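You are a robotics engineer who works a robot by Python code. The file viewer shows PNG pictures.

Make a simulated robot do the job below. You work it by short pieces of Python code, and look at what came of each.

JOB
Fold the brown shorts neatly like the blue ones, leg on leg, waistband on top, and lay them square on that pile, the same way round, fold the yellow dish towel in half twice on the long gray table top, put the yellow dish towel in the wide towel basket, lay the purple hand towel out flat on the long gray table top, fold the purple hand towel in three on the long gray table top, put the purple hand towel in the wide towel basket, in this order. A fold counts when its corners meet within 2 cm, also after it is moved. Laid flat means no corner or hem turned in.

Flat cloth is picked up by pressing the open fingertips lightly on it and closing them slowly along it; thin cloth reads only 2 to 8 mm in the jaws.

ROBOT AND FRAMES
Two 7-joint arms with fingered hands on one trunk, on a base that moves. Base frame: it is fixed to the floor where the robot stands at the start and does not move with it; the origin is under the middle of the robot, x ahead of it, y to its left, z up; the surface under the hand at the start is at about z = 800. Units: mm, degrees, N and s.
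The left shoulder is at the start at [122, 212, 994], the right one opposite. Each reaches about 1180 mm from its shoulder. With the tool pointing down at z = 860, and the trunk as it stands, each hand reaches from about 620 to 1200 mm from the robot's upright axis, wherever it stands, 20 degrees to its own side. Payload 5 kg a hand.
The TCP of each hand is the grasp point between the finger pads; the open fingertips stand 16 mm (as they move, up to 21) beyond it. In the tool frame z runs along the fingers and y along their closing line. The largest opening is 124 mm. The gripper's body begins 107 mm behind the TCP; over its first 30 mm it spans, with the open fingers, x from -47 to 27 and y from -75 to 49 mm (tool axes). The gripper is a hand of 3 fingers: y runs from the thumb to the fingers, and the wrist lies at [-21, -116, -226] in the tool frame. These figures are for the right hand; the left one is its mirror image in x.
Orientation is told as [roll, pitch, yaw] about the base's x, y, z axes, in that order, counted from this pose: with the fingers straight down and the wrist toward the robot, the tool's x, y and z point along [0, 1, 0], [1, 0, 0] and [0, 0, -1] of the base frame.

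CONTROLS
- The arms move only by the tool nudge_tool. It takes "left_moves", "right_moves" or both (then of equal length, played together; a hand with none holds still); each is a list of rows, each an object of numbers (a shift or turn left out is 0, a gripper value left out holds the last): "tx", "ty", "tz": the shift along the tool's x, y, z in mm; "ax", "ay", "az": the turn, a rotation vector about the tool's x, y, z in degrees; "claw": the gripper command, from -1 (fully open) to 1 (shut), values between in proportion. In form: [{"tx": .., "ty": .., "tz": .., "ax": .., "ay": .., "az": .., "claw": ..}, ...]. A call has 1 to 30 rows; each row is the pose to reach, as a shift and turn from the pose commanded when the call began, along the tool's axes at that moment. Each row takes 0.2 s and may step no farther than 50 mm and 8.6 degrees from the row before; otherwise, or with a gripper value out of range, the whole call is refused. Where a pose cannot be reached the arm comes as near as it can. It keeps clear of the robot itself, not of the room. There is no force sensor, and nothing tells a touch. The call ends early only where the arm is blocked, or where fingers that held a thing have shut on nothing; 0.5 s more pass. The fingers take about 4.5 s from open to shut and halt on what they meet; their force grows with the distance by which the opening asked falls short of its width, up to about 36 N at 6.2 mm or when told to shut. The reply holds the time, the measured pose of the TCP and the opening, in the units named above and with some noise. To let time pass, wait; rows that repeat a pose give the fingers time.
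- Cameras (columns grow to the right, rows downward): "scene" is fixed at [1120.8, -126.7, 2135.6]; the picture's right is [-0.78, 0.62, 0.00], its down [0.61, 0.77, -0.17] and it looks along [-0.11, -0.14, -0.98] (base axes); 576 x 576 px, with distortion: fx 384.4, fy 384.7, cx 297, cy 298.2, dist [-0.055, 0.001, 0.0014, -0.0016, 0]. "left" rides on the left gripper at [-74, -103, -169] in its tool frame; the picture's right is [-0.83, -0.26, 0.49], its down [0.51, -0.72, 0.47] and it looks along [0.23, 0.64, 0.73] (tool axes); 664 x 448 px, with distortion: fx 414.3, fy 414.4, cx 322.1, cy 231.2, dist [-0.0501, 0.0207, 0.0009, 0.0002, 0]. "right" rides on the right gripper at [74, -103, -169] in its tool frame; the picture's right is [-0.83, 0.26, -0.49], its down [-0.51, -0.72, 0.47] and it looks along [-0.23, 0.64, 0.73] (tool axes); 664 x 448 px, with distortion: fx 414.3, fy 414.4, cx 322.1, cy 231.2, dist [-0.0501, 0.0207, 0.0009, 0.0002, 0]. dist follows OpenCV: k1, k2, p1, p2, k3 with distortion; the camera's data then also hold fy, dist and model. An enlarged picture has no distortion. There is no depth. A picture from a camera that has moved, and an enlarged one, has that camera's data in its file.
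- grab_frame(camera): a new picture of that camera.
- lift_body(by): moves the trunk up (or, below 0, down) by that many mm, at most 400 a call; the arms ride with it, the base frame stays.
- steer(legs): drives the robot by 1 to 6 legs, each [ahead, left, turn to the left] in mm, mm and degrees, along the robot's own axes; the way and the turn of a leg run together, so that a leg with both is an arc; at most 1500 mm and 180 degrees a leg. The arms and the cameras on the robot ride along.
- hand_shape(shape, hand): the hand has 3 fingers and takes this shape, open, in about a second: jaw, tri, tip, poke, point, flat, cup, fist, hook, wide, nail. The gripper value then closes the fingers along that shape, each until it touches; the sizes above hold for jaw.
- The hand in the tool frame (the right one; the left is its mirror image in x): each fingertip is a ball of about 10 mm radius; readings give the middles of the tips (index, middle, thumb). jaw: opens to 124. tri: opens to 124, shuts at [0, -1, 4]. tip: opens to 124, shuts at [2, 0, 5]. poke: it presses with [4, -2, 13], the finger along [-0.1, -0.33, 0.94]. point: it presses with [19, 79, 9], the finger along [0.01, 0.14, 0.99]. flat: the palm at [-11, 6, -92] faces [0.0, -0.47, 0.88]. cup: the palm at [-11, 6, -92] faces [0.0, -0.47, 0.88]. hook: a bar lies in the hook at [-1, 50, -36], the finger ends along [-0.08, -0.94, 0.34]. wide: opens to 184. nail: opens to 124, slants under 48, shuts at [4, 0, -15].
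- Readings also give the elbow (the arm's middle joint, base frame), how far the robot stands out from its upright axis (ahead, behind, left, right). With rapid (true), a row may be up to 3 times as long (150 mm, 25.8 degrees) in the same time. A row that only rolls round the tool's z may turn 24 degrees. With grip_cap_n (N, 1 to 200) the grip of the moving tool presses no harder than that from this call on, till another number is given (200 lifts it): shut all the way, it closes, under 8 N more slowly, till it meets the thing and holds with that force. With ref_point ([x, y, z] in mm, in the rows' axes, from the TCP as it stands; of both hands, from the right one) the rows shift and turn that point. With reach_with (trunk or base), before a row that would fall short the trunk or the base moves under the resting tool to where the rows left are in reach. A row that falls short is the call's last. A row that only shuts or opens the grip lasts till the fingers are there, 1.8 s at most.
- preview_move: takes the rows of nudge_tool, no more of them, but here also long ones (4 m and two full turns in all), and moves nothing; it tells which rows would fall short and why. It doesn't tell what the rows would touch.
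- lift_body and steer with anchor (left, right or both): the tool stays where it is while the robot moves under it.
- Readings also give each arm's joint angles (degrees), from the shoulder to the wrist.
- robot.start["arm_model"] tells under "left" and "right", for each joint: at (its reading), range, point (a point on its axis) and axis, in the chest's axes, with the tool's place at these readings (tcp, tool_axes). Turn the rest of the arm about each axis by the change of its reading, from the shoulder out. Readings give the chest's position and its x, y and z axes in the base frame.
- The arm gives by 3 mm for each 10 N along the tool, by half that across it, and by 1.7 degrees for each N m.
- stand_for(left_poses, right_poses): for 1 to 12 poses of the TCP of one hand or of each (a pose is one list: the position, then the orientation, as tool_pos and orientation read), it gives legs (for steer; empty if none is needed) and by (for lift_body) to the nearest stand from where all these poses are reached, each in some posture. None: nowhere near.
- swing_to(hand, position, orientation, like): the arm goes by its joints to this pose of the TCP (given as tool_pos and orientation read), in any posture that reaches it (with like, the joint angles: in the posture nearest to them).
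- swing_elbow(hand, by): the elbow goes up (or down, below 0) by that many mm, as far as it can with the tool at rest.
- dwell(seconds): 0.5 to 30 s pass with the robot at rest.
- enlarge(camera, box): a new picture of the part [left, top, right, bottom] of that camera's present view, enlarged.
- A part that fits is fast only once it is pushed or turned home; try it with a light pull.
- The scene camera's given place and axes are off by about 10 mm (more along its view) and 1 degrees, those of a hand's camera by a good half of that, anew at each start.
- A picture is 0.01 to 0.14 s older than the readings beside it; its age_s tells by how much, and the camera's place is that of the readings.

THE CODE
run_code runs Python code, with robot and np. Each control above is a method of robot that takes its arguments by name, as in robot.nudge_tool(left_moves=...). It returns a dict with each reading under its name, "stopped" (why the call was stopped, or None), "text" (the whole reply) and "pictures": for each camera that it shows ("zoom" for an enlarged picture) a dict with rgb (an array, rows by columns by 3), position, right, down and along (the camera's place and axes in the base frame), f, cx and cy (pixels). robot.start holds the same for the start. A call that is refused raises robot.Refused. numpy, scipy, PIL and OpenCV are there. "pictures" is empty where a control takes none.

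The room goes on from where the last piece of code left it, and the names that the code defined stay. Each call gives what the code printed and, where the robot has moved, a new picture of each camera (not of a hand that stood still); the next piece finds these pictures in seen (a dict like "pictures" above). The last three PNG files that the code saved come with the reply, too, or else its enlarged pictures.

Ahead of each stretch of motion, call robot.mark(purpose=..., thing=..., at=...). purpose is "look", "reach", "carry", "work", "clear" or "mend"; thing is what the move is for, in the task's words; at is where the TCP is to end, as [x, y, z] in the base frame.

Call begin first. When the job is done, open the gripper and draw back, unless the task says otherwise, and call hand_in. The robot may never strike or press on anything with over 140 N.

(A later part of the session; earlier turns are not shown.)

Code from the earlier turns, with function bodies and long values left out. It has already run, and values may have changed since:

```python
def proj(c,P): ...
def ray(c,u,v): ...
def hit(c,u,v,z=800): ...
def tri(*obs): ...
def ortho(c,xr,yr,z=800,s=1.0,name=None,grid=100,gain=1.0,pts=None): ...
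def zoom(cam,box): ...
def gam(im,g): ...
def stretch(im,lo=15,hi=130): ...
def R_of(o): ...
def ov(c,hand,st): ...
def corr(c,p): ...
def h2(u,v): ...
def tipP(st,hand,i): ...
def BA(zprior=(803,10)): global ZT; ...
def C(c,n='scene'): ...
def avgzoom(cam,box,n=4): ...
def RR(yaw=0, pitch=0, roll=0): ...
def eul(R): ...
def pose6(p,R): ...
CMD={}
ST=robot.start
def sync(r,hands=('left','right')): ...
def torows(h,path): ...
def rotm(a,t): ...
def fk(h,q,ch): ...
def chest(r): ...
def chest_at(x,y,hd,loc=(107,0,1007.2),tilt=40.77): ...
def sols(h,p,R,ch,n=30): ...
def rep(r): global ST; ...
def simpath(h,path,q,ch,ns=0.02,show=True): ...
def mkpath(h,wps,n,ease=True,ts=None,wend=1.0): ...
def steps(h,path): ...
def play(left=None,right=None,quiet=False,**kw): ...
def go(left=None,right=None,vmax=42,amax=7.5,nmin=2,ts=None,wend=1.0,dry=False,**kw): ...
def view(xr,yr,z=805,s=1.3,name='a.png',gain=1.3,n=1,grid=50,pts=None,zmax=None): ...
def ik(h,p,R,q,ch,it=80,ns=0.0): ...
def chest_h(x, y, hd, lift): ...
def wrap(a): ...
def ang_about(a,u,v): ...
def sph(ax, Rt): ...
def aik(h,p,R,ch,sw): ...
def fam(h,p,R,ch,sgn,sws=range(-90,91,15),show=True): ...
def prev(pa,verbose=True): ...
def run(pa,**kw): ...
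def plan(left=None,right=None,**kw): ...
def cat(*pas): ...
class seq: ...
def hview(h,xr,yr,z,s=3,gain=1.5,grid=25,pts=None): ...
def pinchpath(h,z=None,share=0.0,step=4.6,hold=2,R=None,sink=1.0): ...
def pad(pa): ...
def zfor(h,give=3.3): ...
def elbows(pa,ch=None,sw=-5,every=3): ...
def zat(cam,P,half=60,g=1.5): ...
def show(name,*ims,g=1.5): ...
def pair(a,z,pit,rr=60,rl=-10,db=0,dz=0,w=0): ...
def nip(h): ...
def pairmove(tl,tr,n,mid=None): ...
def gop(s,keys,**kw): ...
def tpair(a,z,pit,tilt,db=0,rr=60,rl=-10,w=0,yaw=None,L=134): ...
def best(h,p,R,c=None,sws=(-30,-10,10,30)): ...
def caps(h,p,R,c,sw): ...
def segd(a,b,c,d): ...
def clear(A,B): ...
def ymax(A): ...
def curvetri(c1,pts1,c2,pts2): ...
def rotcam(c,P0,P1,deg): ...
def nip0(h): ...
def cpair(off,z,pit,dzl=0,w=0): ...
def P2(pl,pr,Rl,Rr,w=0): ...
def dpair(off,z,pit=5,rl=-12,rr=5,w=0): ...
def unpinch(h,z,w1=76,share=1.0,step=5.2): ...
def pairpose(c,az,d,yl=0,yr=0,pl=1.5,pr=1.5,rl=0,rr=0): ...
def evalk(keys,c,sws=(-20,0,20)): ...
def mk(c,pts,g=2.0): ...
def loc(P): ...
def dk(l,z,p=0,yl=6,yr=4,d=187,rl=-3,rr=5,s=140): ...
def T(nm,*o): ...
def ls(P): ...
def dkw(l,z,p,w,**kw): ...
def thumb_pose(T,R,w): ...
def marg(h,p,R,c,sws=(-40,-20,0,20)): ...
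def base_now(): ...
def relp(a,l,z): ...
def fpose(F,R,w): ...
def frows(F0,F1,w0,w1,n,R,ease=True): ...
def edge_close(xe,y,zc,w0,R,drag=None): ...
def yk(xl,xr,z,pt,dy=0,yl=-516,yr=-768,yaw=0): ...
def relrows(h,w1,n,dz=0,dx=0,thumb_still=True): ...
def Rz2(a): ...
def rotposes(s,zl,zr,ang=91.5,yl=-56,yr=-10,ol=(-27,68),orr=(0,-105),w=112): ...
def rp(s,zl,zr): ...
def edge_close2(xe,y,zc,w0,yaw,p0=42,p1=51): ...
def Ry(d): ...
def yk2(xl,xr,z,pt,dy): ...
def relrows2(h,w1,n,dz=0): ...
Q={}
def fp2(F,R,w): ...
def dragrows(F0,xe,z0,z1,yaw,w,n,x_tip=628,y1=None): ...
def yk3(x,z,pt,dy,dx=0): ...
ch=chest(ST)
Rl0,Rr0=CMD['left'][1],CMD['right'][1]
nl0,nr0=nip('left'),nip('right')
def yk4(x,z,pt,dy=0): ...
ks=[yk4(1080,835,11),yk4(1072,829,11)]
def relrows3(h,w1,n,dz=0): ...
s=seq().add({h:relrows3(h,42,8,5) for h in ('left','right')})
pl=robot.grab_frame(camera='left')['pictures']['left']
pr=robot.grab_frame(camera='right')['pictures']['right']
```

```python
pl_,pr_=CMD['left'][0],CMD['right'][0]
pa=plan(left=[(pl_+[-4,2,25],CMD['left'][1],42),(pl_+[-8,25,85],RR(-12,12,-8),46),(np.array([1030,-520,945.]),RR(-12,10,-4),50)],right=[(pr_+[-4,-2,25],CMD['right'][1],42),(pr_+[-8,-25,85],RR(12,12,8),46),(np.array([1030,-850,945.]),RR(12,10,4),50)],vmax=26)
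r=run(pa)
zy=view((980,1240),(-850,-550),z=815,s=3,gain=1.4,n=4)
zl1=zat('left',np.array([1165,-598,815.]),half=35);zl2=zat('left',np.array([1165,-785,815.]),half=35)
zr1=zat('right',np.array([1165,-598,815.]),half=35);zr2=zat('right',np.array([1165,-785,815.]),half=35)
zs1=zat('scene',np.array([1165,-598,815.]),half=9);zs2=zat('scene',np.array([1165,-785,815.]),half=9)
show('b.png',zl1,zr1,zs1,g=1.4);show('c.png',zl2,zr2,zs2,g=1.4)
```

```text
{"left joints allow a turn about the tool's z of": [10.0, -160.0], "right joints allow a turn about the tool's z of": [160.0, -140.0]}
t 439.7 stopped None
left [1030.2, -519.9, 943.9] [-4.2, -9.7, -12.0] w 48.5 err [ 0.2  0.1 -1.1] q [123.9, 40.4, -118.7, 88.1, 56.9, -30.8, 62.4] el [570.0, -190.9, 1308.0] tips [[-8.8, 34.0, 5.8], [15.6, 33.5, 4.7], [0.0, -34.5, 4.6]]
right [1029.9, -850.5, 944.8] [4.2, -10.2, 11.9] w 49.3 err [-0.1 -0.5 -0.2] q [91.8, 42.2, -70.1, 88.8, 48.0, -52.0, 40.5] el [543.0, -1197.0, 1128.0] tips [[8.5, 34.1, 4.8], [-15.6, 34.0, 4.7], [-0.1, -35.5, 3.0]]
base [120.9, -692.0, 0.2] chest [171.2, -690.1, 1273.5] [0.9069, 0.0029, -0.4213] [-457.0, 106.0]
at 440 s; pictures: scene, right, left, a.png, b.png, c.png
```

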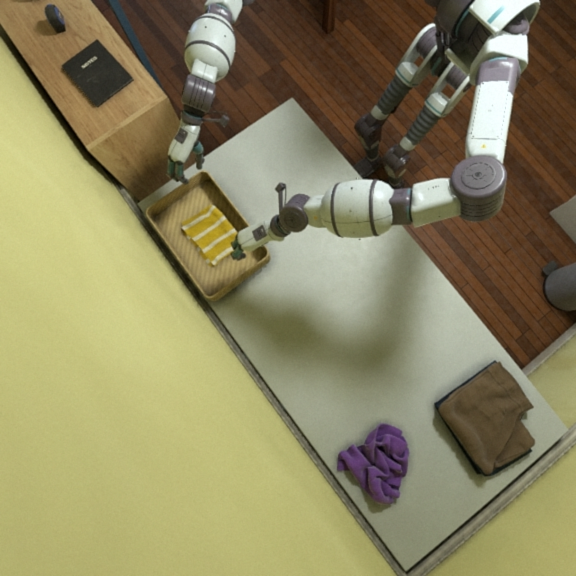

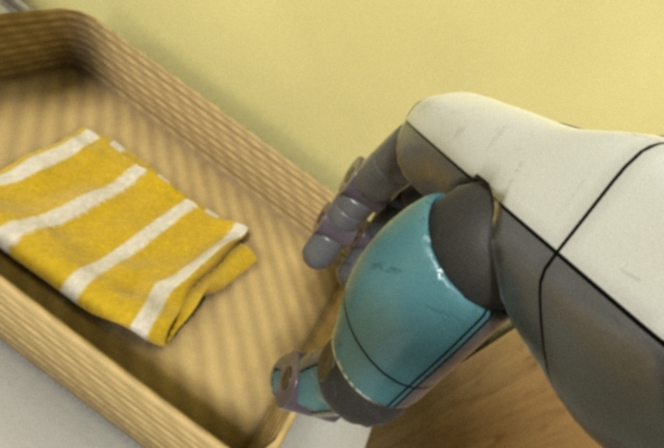

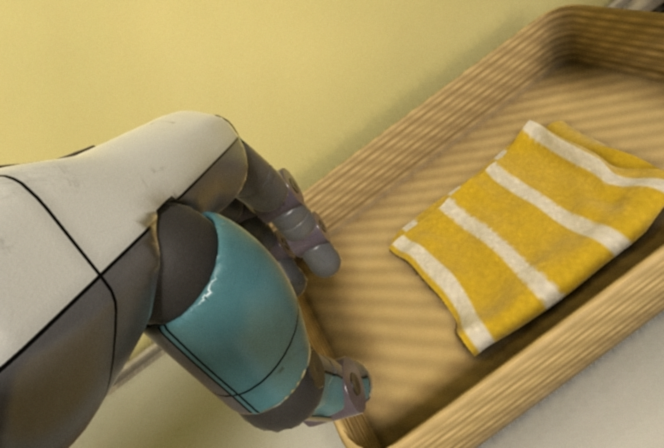

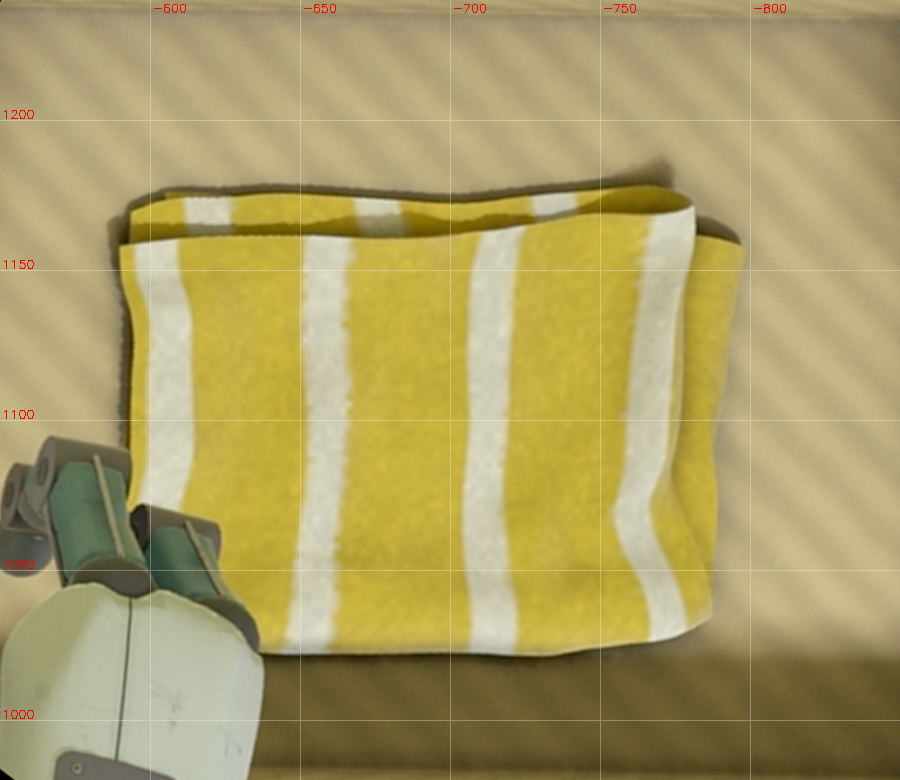

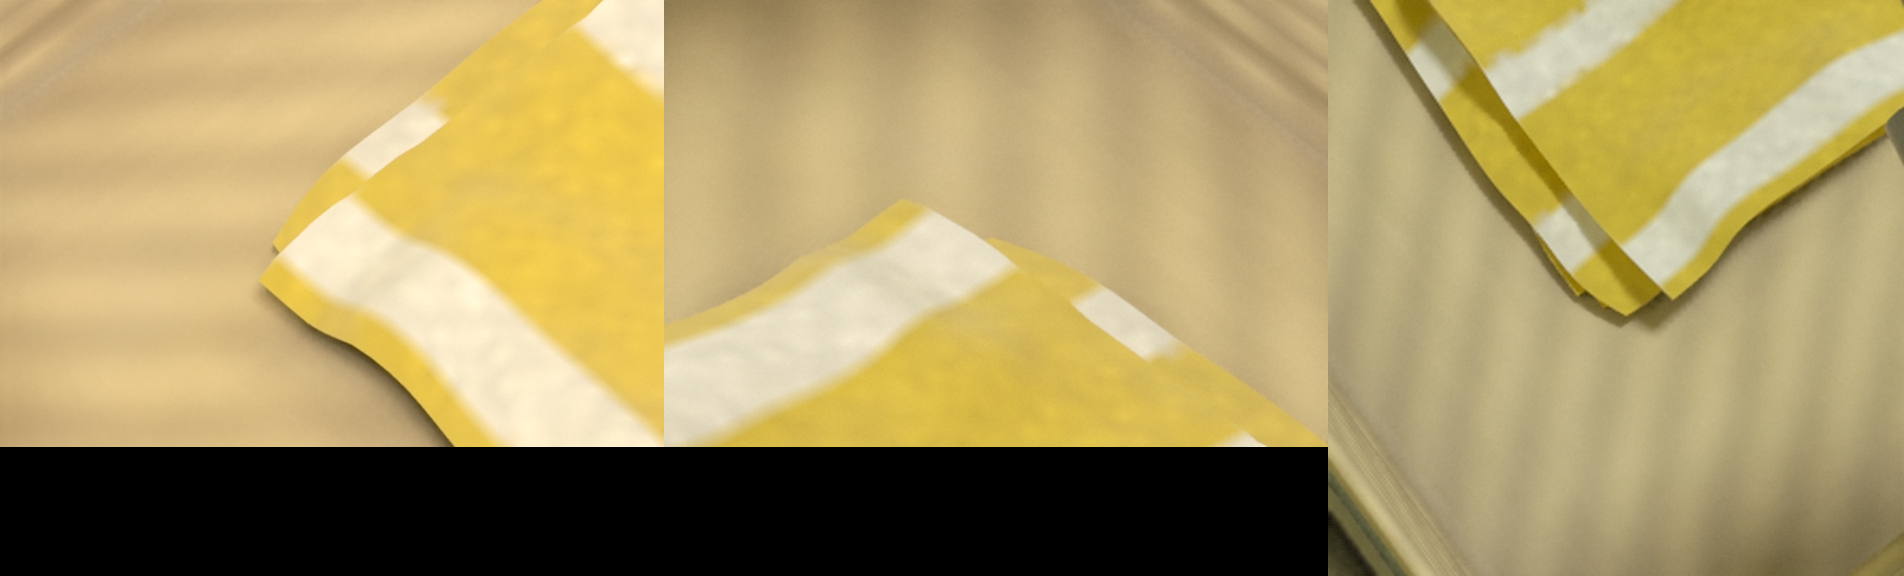

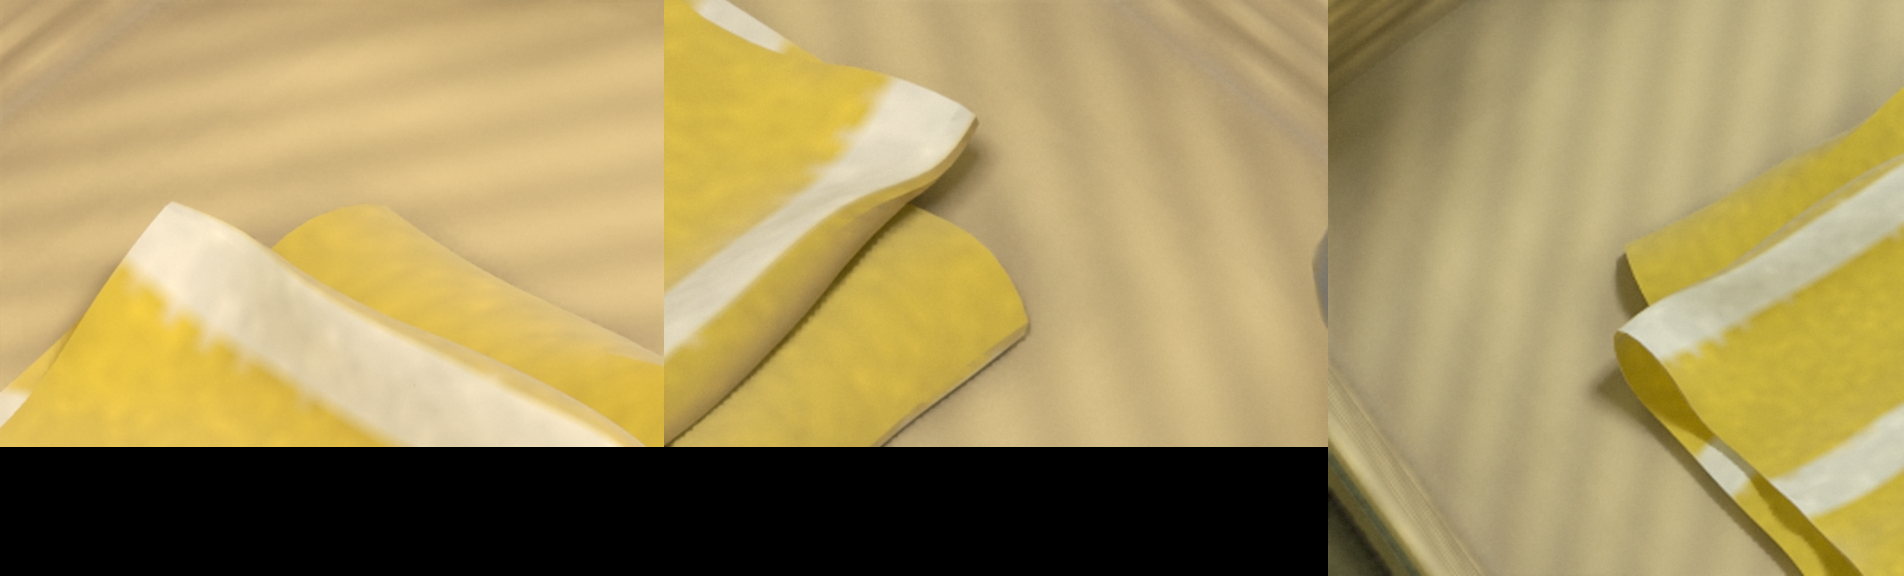

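```python
for nm,o in [('L top',[(zl1,260,282),(zr1,905-664,199),(zs1,1672-1328,300)]),('L 3rd',[(zl1,273,245),(zr1,992-664,239),(zs1,1626-1328,316)]),('R top',[(zl2,172,201),(zr2,978-664,120),(zs2,1617-1328,332)]),('R bot',[(zl2,385,206),(zr2,1027-664,322),(zs2,1625-1328,246)])]:
    P,e=tri(*o);Q[nm]=P;print(nm,P.round(1),e)
print('scene-frame lower corners',hit(zs1,1578-1328,295,812).round(1),hit(zs1,1606-1328,307,812).round(1), 'top',hit(zs1,1672-1328,300,Q['L top'][2]).round(1))
for yw in (60,75,90): print('right',yw,marg('right',[1150,-770,830],RR(yw,0),ch))
for yw in (-75,-90): print('left',yw,marg('left',[1150,-770,830],RR(yw,0),ch))
```

```text
L top [1158.6 -586.4  818.3] [4.0, 3.0, 2.0]
L 3rd [1170.2 -592.8  810.7] [4.2, 3.2, 2.2]
R top [1173.3 -771.6  826.8] [5.3, 3.4, 3.2]
R bot [1159.  -796.1  812.7] [5.3, 3.3, 3.3]
scene-frame lower corners [1175.8 -606.3  812. ] [1172.1 -599.5  812. ] top [1158.  -588.5  818.3]
right 60 []
right 75 []
right 90 []
left -75 []
left -90 []
at 440 s; pictures: none, as the robot has not moved
```

```python
for bx,lf in [(200,270),(230,270),(200,120),(230,150)]:
    c=chest_h(bx,-692,0,lf);print(bx,lf)
    for yw in (60,75,90): print('  right',yw,marg('right',[1150,-770,830],RR(yw,0),c))
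    for yw in (-75,-90): print('  left',yw,marg('left',[1150,-770,830],RR(yw,0),c))
for yw,rl in [(75,-15),(90,-15),(90,-25)]: print('now, right',yw,rl,marg('right',[1150,-770,830],RR(yw,0,rl),ch))
print(RR(90,0,-20)[:,2])
```

```text
200 270
  right 60 [(-40, 39, -64), (-20, 43, -56), (0, 44, -48), (20, 31, -40)]
  right 75 [(-40, 33, -71), (-20, 33, -65), (0, 33, -59), (20, 21, -54)]
  right 90 []
  left -75 [(-40, 21, -65), (-20, 22, -60), (0, 22, -56), (20, 21, -53)]
  left -90 []
230 270
  right 60 [(-40, 42, -65), (-20, 47, -56), (0, 49, -46), (20, 34, -37)]
  right 75 [(-40, 39, -72), (-20, 43, -63), (0, 45, -55), (20, 24, -48)]
  right 90 [(-40, 33, -79), (-20, 33, -73), (0, 33, -67), (20, 19, -63)]
  left -75 [(-40, 27, -66), (-20, 30, -59), (0, 31, -51), (20, 26, -46)]
  left -90 [(-40, 21, -73), (-20, 21, -69), (0, 21, -65), (20, 18, -62)]
200 120
  right 60 [(-40, 39, -75), (-20, 50, -64), (0, 50, -53), (20, 34, -43)]
  right 75 [(-40, 34, -80), (-20, 44, -70), (0, 47, -61), (20, 26, -53)]
  right 90 [(-40, 27, -87), (-20, 35, -79), (0, 40, -72), (20, 20, -66)]
  left -75 [(-40, 30, -75), (-20, 34, -66), (0, 35, -58), (20, 28, -50)]
  left -90 [(-40, 26, -81), (-20, 29, -75), (0, 30, -68), (20, 20, -63)]
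230 150
  right 60 [(-40, 40, -74), (-20, 52, -62), (0, 54, -51), (20, 33, -40)]
  right 75 [(-40, 35, -79), (-20, 46, -68), (0, 49, -58), (20, 28, -49)]
  right 90 [(-40, 28, -86), (-20, 37, -77), (0, 42, -68), (20, 21, -61)]
  left -75 [(-40, 32, -74), (-20, 37, -64), (0, 38, -54), (20, 31, -46)]
  left -90 [(-40, 29, -80), (-20, 32, -72), (0, 34, -64), (20, 22, -58)]
now, right 75 -15 [(-40, 17, -58), (-20, 17, -54), (0, 17, -51), (20, 17, -49)]
now, right 90 -15 []
now, right 90 -25 [(-40, 24, -59), (-20, 24, -54), (0, 24, -50), (20, 15, -46)]
[ 0.34 -0.   -0.94]
at 440 s; pictures: none, as the robot has not moved
```

```python
robot.mark(purpose='mend',thing='yellow dish towel',at=[1146,-760,827])
r=robot.steer(legs=[[105,0,0]]);rep(r);sync(r)
for h in CMD: CMD[h]=(CMD[h][0],CMD[h][1],50)
ch=chest(ST)
Rq=RR(80,0.5)
pa=plan(right=[(np.array([1144,-780,905.]),RR(62,3),40),(np.array([1146,-759,852.]),Rq,36)],left=[(np.array([1085,-535,925.]),RR(-25,8,-4),40)])
print([int(clear(caps('left',a[0],a[1],ch,-5),caps('right',c[0],c[1],ch,0))) for a,c in zip(pa['left'],pa['right'])])
r=run(pa)
print(np.round([tipP(ST,'right',i) for i in range(3)],1))
zl2=zat('left',np.array([1155,-770,825.]),half=60);zr2=zat('right',np.array([1155,-770,825.]),half=90)
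show('b.png',zl2,zr2,g=1.4)
zy=view((980,1240),(-850,-550),z=820,s=3,gain=1.4,n=2)
```

```text
t 441.5 stopped None
left [1136.5, -519.7, 945.4] [-4.1, -10.1, -12.0] w 48.6 err [106.5   0.3   0.4] q [123.8, 40.4, -118.5, 88.2, 56.2, -30.9, 62.8] el [677.1, -190.1, 1307.9] tips [[-8.8, 34.0, 5.8], [15.6, 33.5, 4.7], [0.0, -34.5, 4.6]]
right [1135.7, -849.7, 945.8] [3.9, -10.0, 11.9] w 49.4 err [105.7   0.3   0.8] q [92.0, 42.0, -70.2, 88.7, 48.0, -52.4, 40.5] el [650.1, -1194.8, 1129.1] tips [[8.5, 34.1, 4.8], [-15.6, 35.1, 5.4], [-0.1, -35.5, 3.0]]
base [232.4, -690.8, -0.1] chest [276.5, -689.7, 1273.7] [0.9074, 0.0029, -0.4202] [-458.0, 106.0]
[224, 227, 231, 225, 214, 204, 195, 187, 180, 176, 172, 166, 162]
{"left joints allow a turn about the tool's z of": [0.0, -160.0], "right joints allow a turn about the tool's z of": [180.0, -20.0]}
t 444.8 stopped None
left [1086.2, -535.1, 924.7] [-3.8, -8.0, -25.0] w 41.2 err [ 1.2 -0.1 -0.3] q [126.2, 42.0, -123.6, 92.4, 67.1, -23.0, 46.1] el [667.2, -179.1, 1320.1] tips [[-9.8, 31.0, 4.7], [16.1, 30.0, 4.9], [-0.4, -31.7, 3.7]]
right [1146.1, -758.8, 850.8] [0.2, -0.4, 79.9] w 36.2 err [ 0.1  0.2 -1.2] q [94.5, 19.9, -69.4, 47.2, 100.1, -66.9, -63.1] el [734.0, -1031.0, 1117.0] tips [[8.2, 28.3, 5.0], [-15.1, 27.9, 5.4], [-0.7, -28.6, 4.3]]
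base [232.5, -690.8, -0.1] chest [277.7, -689.4, 1274.2] [0.9073, 0.0029, -0.4204] [-458.0, 106.0]
[[1143.  -729.5  846. ]
 [1165.8 -733.9  845.5]
 [1141.8 -787.   846.3]]
at 445 s; pictures: scene, right, left, b.png, a.png
```

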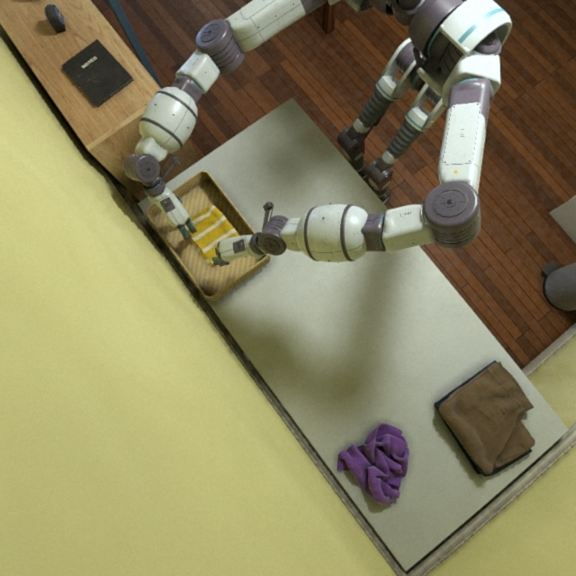

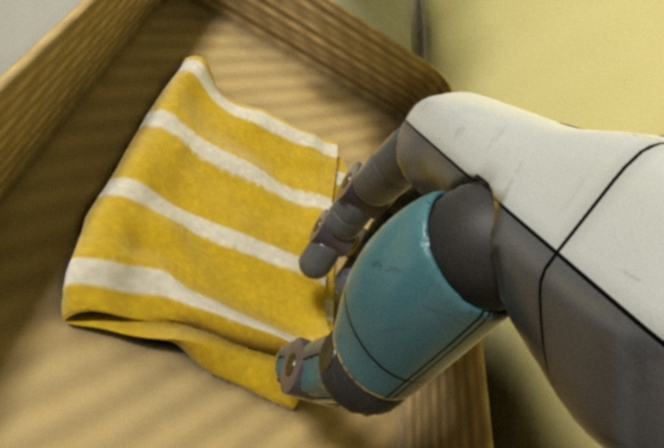

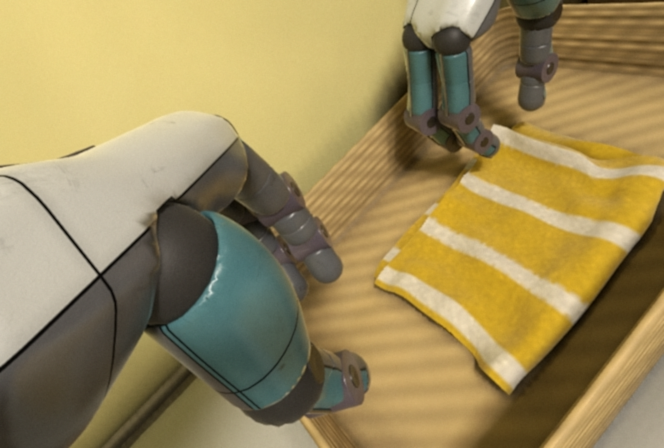

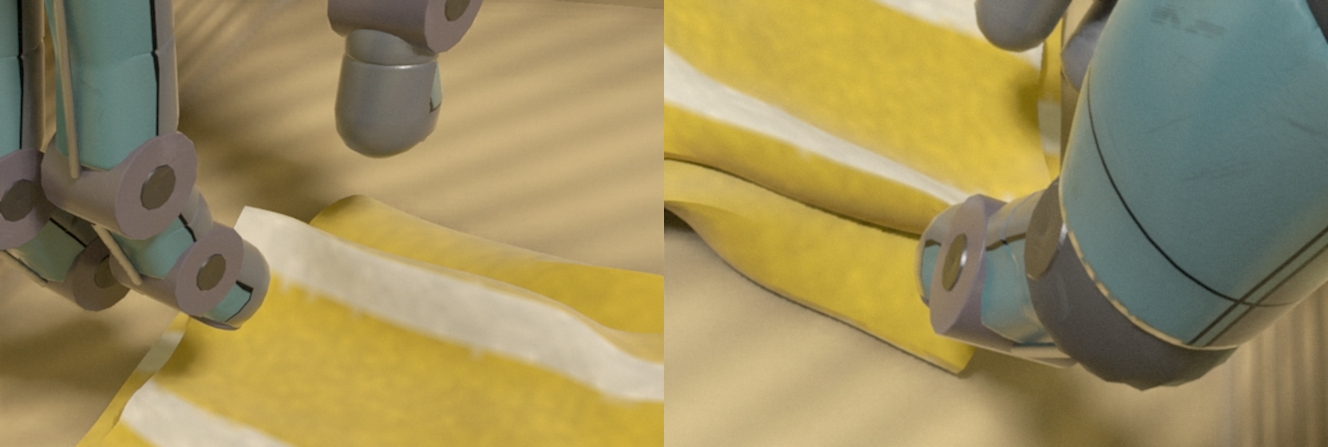

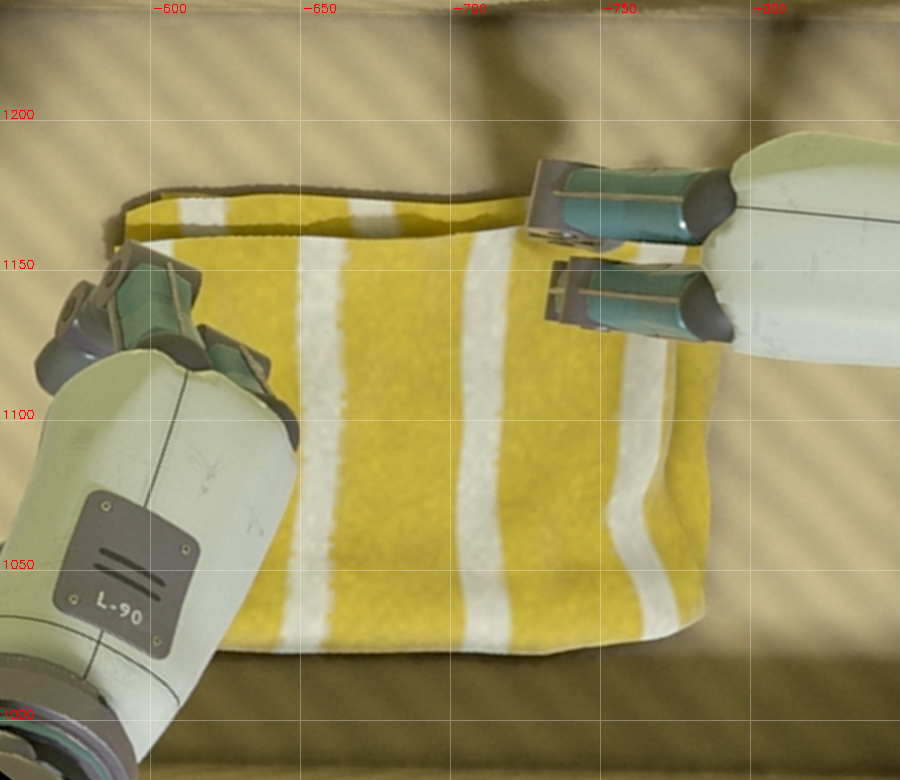

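```python
Rq=RR(84,0.0)
r=run(plan(right=[(np.array([1145,-760,825.]),Rq,36)],vmax=8))
print(np.round([tipP(ST,'right',i) for i in range(3)],1))
zl2=zat('left',np.array([1150,-765,822.]),half=60);zr2=zat('right',np.array([1140,-765,822.]),half=110)
show('b.png',zl2,zr2,g=1.4)
```

```text
{"right joints allow a turn about the tool's z of": [180.0, -10.0]}
t 446.2 stopped None
left [1086.3, -534.8, 924.1] [-3.8, -7.9, -25.0] w 41.2 err [ 1.3  0.2 -0.9] q [126.1, 42.0, -123.6, 92.4, 67.1, -23.0, 46.2] el [667.1, -179.1, 1319.0] tips [[-9.8, 31.0, 4.7], [16.1, 30.0, 4.9], [-0.4, -31.7, 3.7]]
right [1146.4, -759.5, 823.8] [0.0, -0.2, 84.0] w 36.1 err [ 1.4  0.5 -1.2] q [93.6, 17.3, -68.5, 41.5, 100.6, -68.9, -70.6] el [737.1, -1009.9, 1108.1] tips [[8.2, 28.3, 5.0], [-15.1, 27.9, 5.4], [-0.7, -28.6, 4.3]]
base [232.5, -690.7, -0.1] chest [277.7, -689.1, 1274.2] [0.9073, 0.0028, -0.4204] [-458.0, 106.0]
[[1141.2 -730.5  818.9]
 [1164.3 -733.3  818.5]
 [1144.1 -788.   819.4]]
at 446 s; pictures: scene, right, b.png
```

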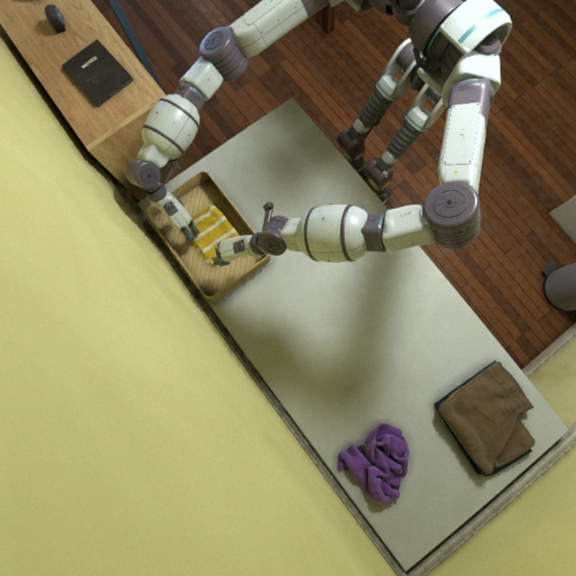

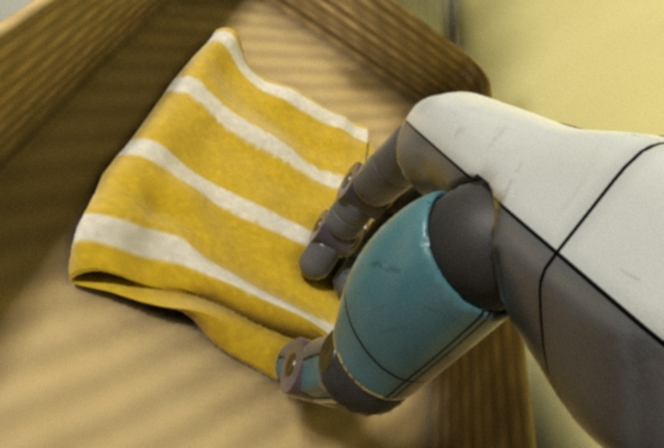

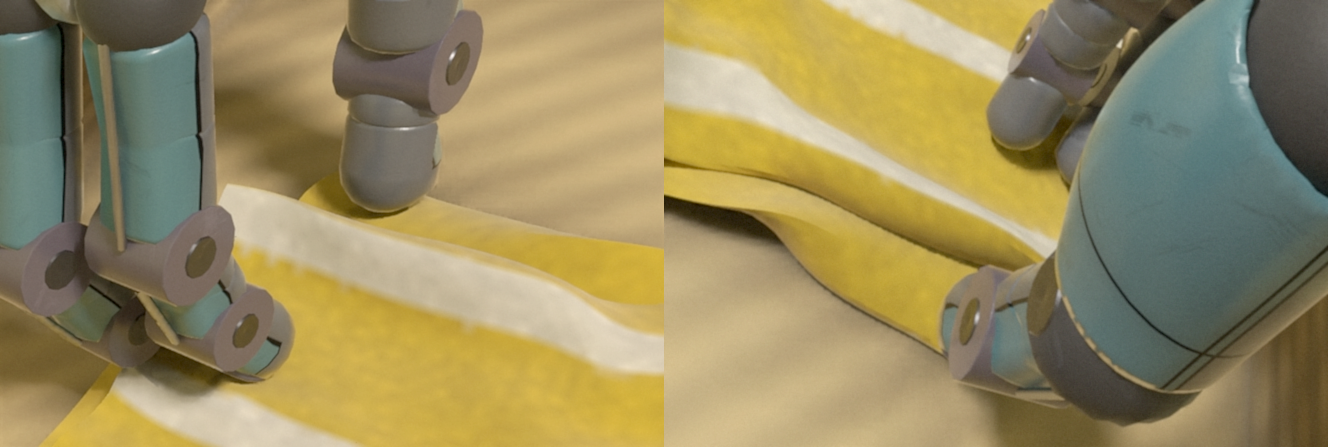

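```python
r=run({'right':[(np.array([1145,-760,821.]),Rq,36)]*2})
print(np.round([tipP(ST,'right',i) for i in range(3)],1))
zl2=zat('left',np.array([1150,-765,822.]),half=60);zr2=zat('right',np.array([1140,-765,822.]),half=110)
show('a.png',zl2,zr2,g=1.4)
if ST['right_tool_pos'][2]-821<1.5:
    r=run({'right':pinchpath('right',821,share=0.7,step=5,sink=0)[1:]})
    print(np.round([tipP(ST,'right',i) for i in range(3)],1))
    zl2=zat('left',np.array([1150,-765,822.]),half=60);zr2=zat('right',np.array([1140,-765,822.]),half=110)
    show('b.png',zl2,zr2,g=1.4)
```

```text
{"right joints allow a turn about the tool's z of": [180.0, -10.0]}
t 446.7 stopped None
left [1085.8, -534.8, 924.5] [-3.8, -8.0, -25.0] w 41.2 err [ 0.8  0.2 -0.5] q [126.1, 42.0, -123.6, 92.4, 67.1, -23.0, 46.2] el [667.1, -179.1, 1319.0] tips [[-9.8, 31.0, 4.7], [16.1, 30.0, 4.9], [-0.4, -31.7, 3.7]]
right [1145.9, -758.9, 822.8] [-0.1, -0.3, 84.0] w 36.2 err [0.9 1.1 1.8] q [93.4, 17.2, -68.4, 41.3, 100.6, -68.7, -70.9] el [736.1, -1009.0, 1107.1] tips [[8.5, 27.5, 5.5], [-14.5, 27.4, 5.6], [-0.7, -28.6, 4.3]]
base [232.5, -690.7, -0.1] chest [277.1, -689.4, 1274.3] [0.9076, 0.0029, -0.4197] [-458.0, 106.0]
[[1140.3 -730.6  817.4]
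 [1163.2 -733.1  817.4]
 [1143.6 -787.4  818.4]]
at 447 s; pictures: scene, a.png
```

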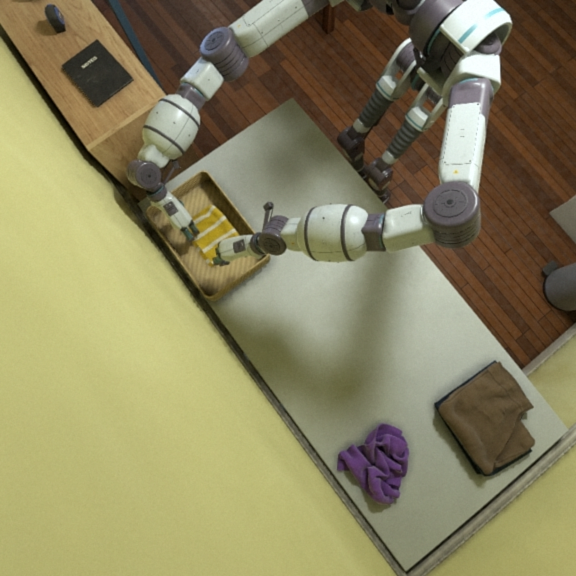

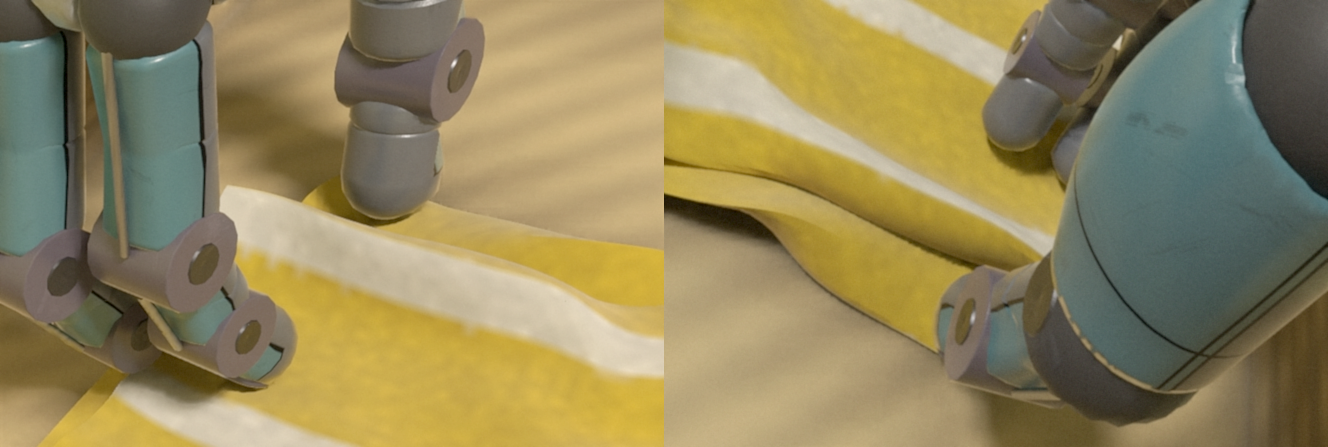

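```python
Rq=RR(84,3.5)
CMD['right']=(np.array([1146,-760,822.3]),Rq,36.0)
rows=pinchpath('right',822.3,share=1.0,step=5,sink=-0.8)
CMD['right']=(np.array([1145,-760,821.]),RR(84,0),36.0)
r=run({'right':rows})
print(np.round([tipP(ST,'right',i) for i in range(3)],1))
zl2=zat('left',np.array([1150,-765,822.]),half=60);zr2=zat('right',np.array([1140,-765,822.]),half=110)
show('b.png',zl2,zr2,g=1.4)
```

```text
{"right joints allow a turn about the tool's z of": [190.0, -20.0]}
t 449.5 stopped None
left [1086.2, -535.0, 924.2] [-3.8, -7.9, -25.0] w 41.2 err [ 1.2  0.  -0.8] q [126.1, 42.0, -123.6, 92.4, 67.1, -23.0, 46.2] el [667.1, -179.1, 1319.0] tips [[-9.8, 31.0, 4.7], [16.1, 30.0, 4.9], [-0.4, -31.7, 3.7]]
right [1145.6, -775.2, 822.7] [0.1, -3.5, 84.0] w 4.3 err [ 1.3  0.7 -0.4] q [92.2, 18.7, -65.8, 41.2, 102.5, -69.4, -73.8] el [730.1, -1022.1, 1099.9] tips [[5.8, 11.7, 5.6], [-15.6, 8.6, 3.0], [1.2, -4.3, 0.0]]
base [232.5, -690.8, -0.1] chest [277.7, -689.5, 1274.0] [0.9074, 0.0029, -0.4203] [-458.0, 106.0]
[[1141.1 -762.6  817.8]
 [1162.  -768.1  820.2]
 [1144.  -779.3  822.4]]
at 450 s; pictures: scene, right, b.png
```

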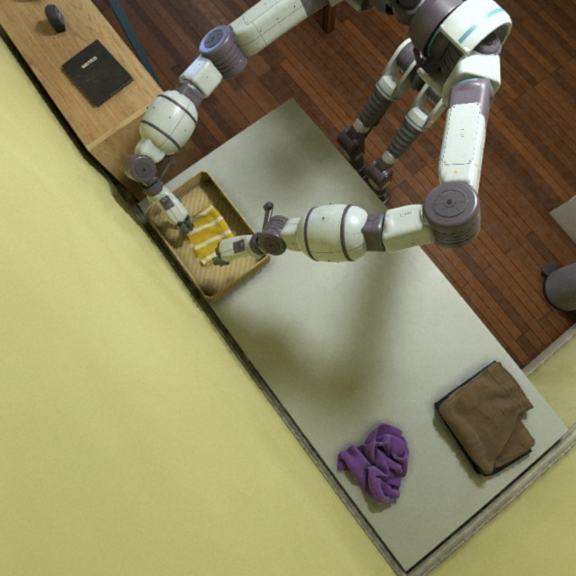

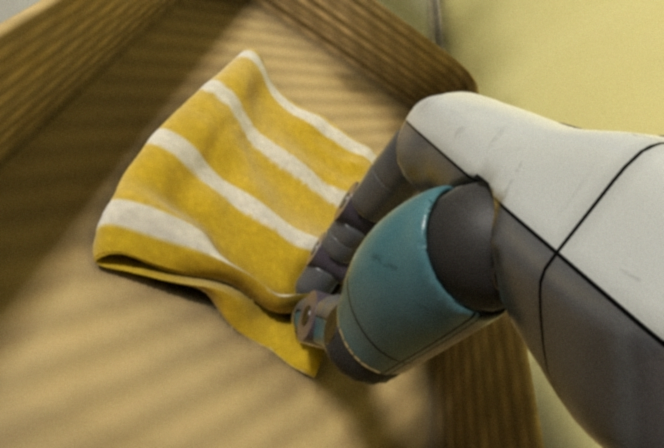

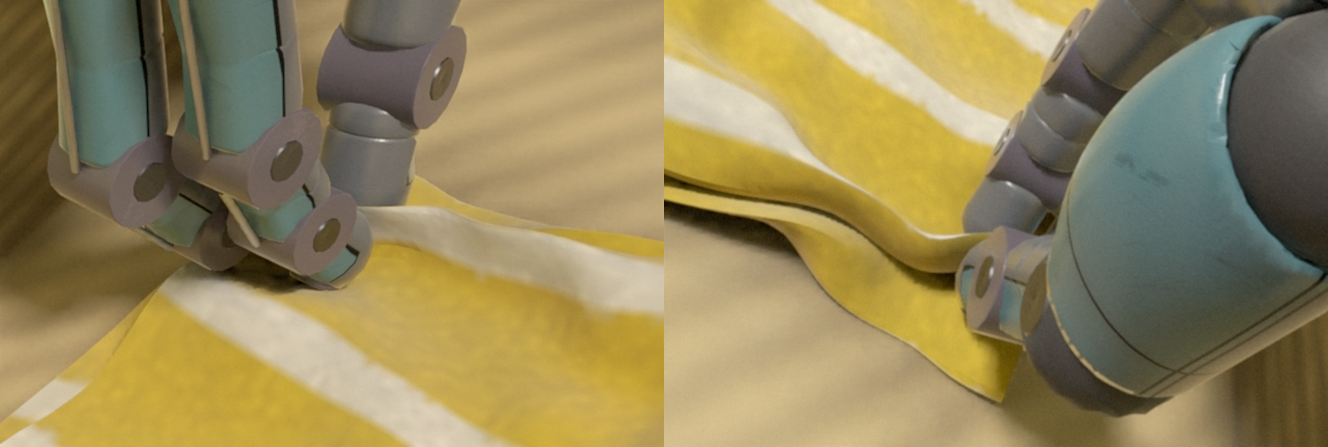

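```python
p=CMD['right'][0]
r=run(plan(right=[(p+[0,-2,14],RR(84,8),0)],vmax=6))
zy=view((980,1240),(-850,-550),z=815,s=3,gain=1.4,n=3)
zl1=zat('left',np.array([1165,-615,815.]),half=45);zr2=zat('right',np.array([1140,-785,822.]),half=110);zl2=zat('left',np.array([1150,-785,822.]),half=50)
show('b.png',zl1,zl2,zr2,g=1.4)
```

```text
{"right joints allow a turn about the tool's z of": [200.0, -20.0]}
t 450.7 stopped None
left [1086.3, -529.5, 922.8] [-4.1, -8.0, -24.9] w 41.2 err [ 1.3  5.5 -2.2] q [126.0, 42.0, -123.6, 92.4, 67.1, -23.0, 46.2] el [666.0, -178.0, 1319.0] tips [[-9.8, 31.0, 4.7], [16.1, 30.0, 4.9], [-0.4, -31.7, 3.7]]
right [1146.1, -768.5, 838.6] [-0.3, -8.0, 84.3] w 1.4 err [1.8 9.4 1.5] q [91.1, 20.0, -62.8, 42.9, 105.1, -69.4, -75.3] el [725.9, -1032.0, 1096.0] tips [[8.0, 12.2, 4.8], [-16.0, 6.6, 2.8], [3.6, -5.1, 0.8]]
base [232.7, -690.4, 0.0] chest [277.9, -684.6, 1274.3] [0.9074, 0.0031, -0.4202] [-458.0, 106.0]
at 451 s; pictures: scene, right, left, a.png, b.png
```

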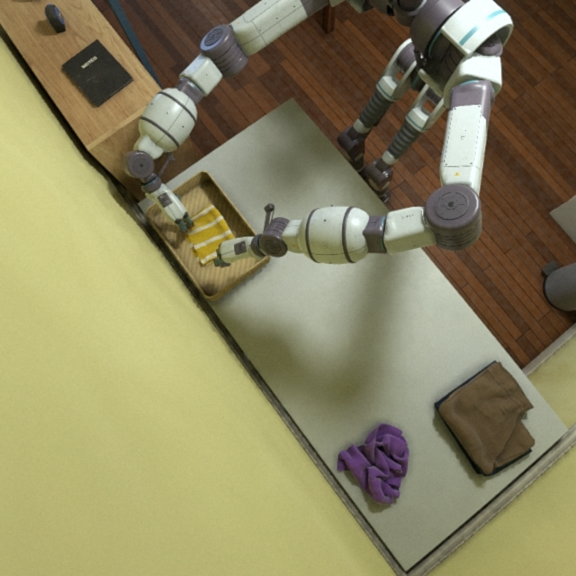

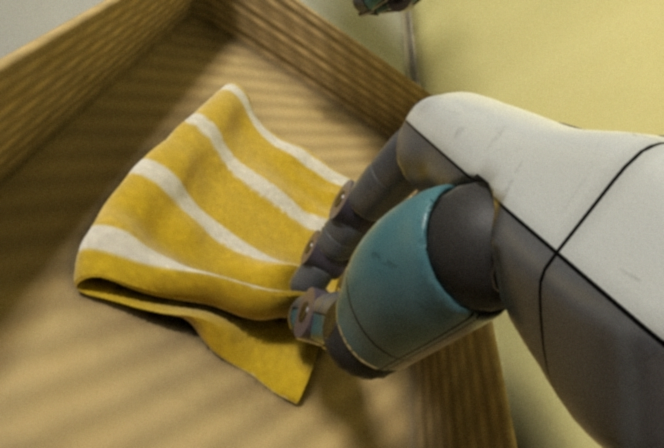

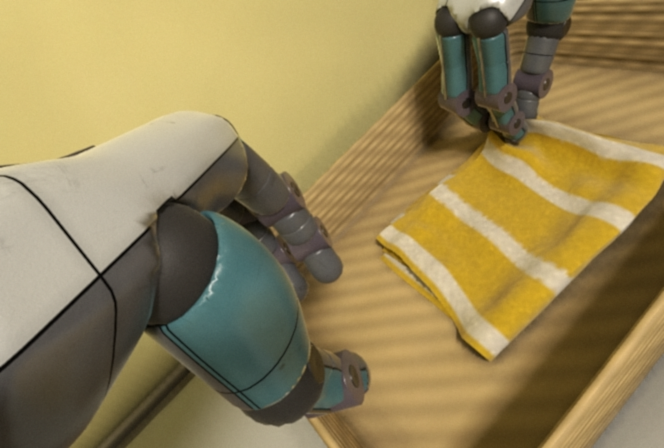

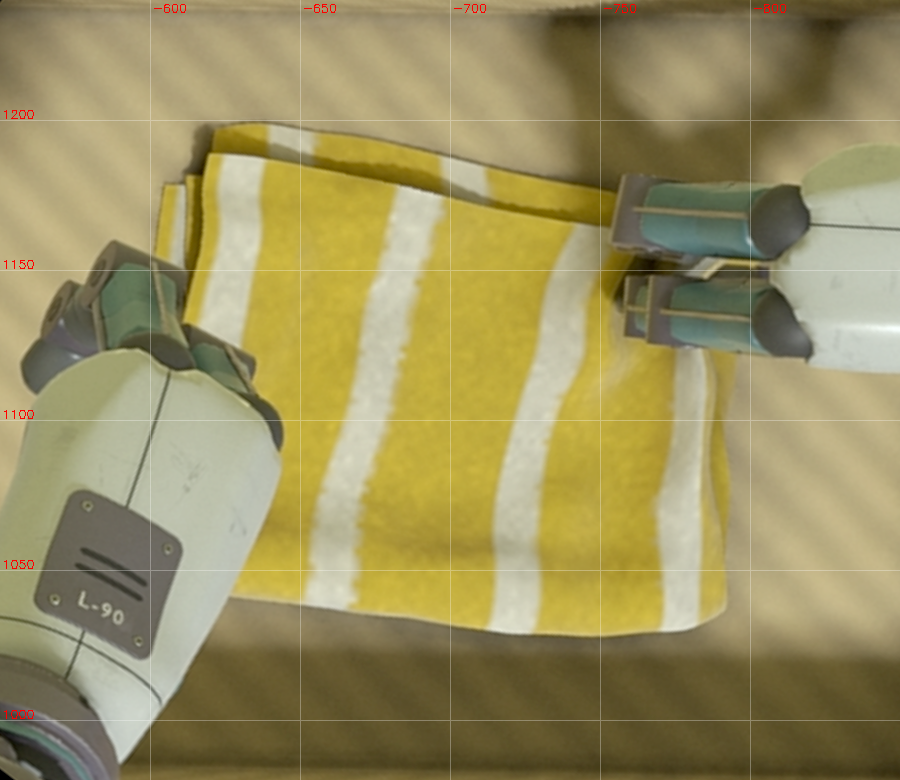

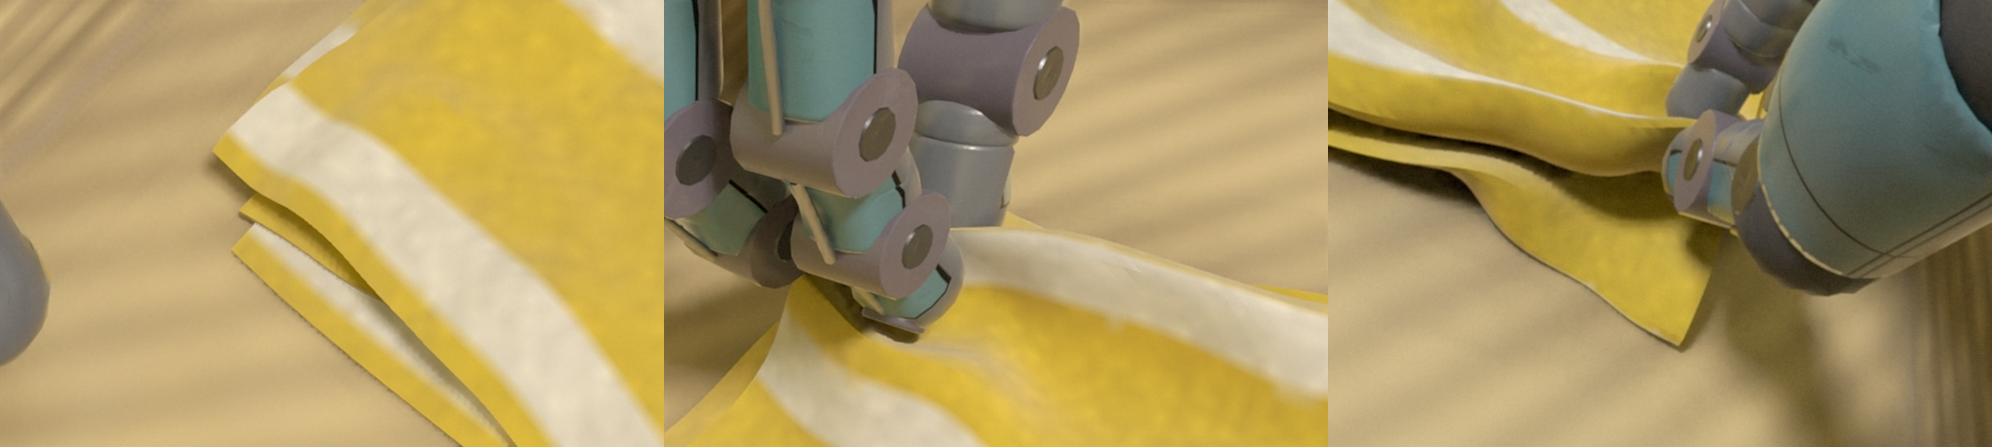

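```python
r=run(plan(right=[(np.array([1144,-769,835.]),RR(82,-2),0)],vmax=6,amax=4))
zy=view((980,1240),(-850,-550),z=815,s=3,gain=1.4,n=3)
zl1=zat('left',np.array([1175,-615,815.]),half=45);zr2=zat('right',np.array([1140,-785,822.]),half=110);zs1=zat('scene',np.array([1180,-612,815.]),half=9)
show('b.png',zl1,zr2,zs1,g=1.4)
show('c.png',zoom('scene',[40,40,300,300]),g=1.2)
```

```text
{"right joints allow a turn about the tool's z of": [180.0, -20.0]}
t 452.2 stopped None
left [1086.3, -535.3, 924.3] [-3.8, -7.9, -25.0] w 41.2 err [ 1.3 -0.3 -0.7] q [126.1, 42.0, -123.6, 92.4, 67.1, -23.1, 46.2] el [667.0, -179.1, 1319.1] tips [[-9.8, 31.0, 4.7], [16.1, 30.0, 4.9], [-0.4, -31.7, 3.7]]
right [1145.2, -769.0, 834.7] [-0.1, 1.9, 82.1] w 1.4 err [ 1.2  0.  -0.3] q [94.4, 19.0, -70.1, 44.7, 99.2, -68.4, -66.3] el [735.2, -1022.9, 1115.1] tips [[8.0, 12.2, 4.8], [-16.0, 6.6, 2.8], [3.6, -5.1, 0.8]]
base [232.5, -690.8, -0.1] chest [277.9, -689.7, 1273.9] [0.9073, 0.0028, -0.4205] [-458.0, 106.0]
at 452 s; pictures: scene, right, left, a.png, b.png, c.png
```

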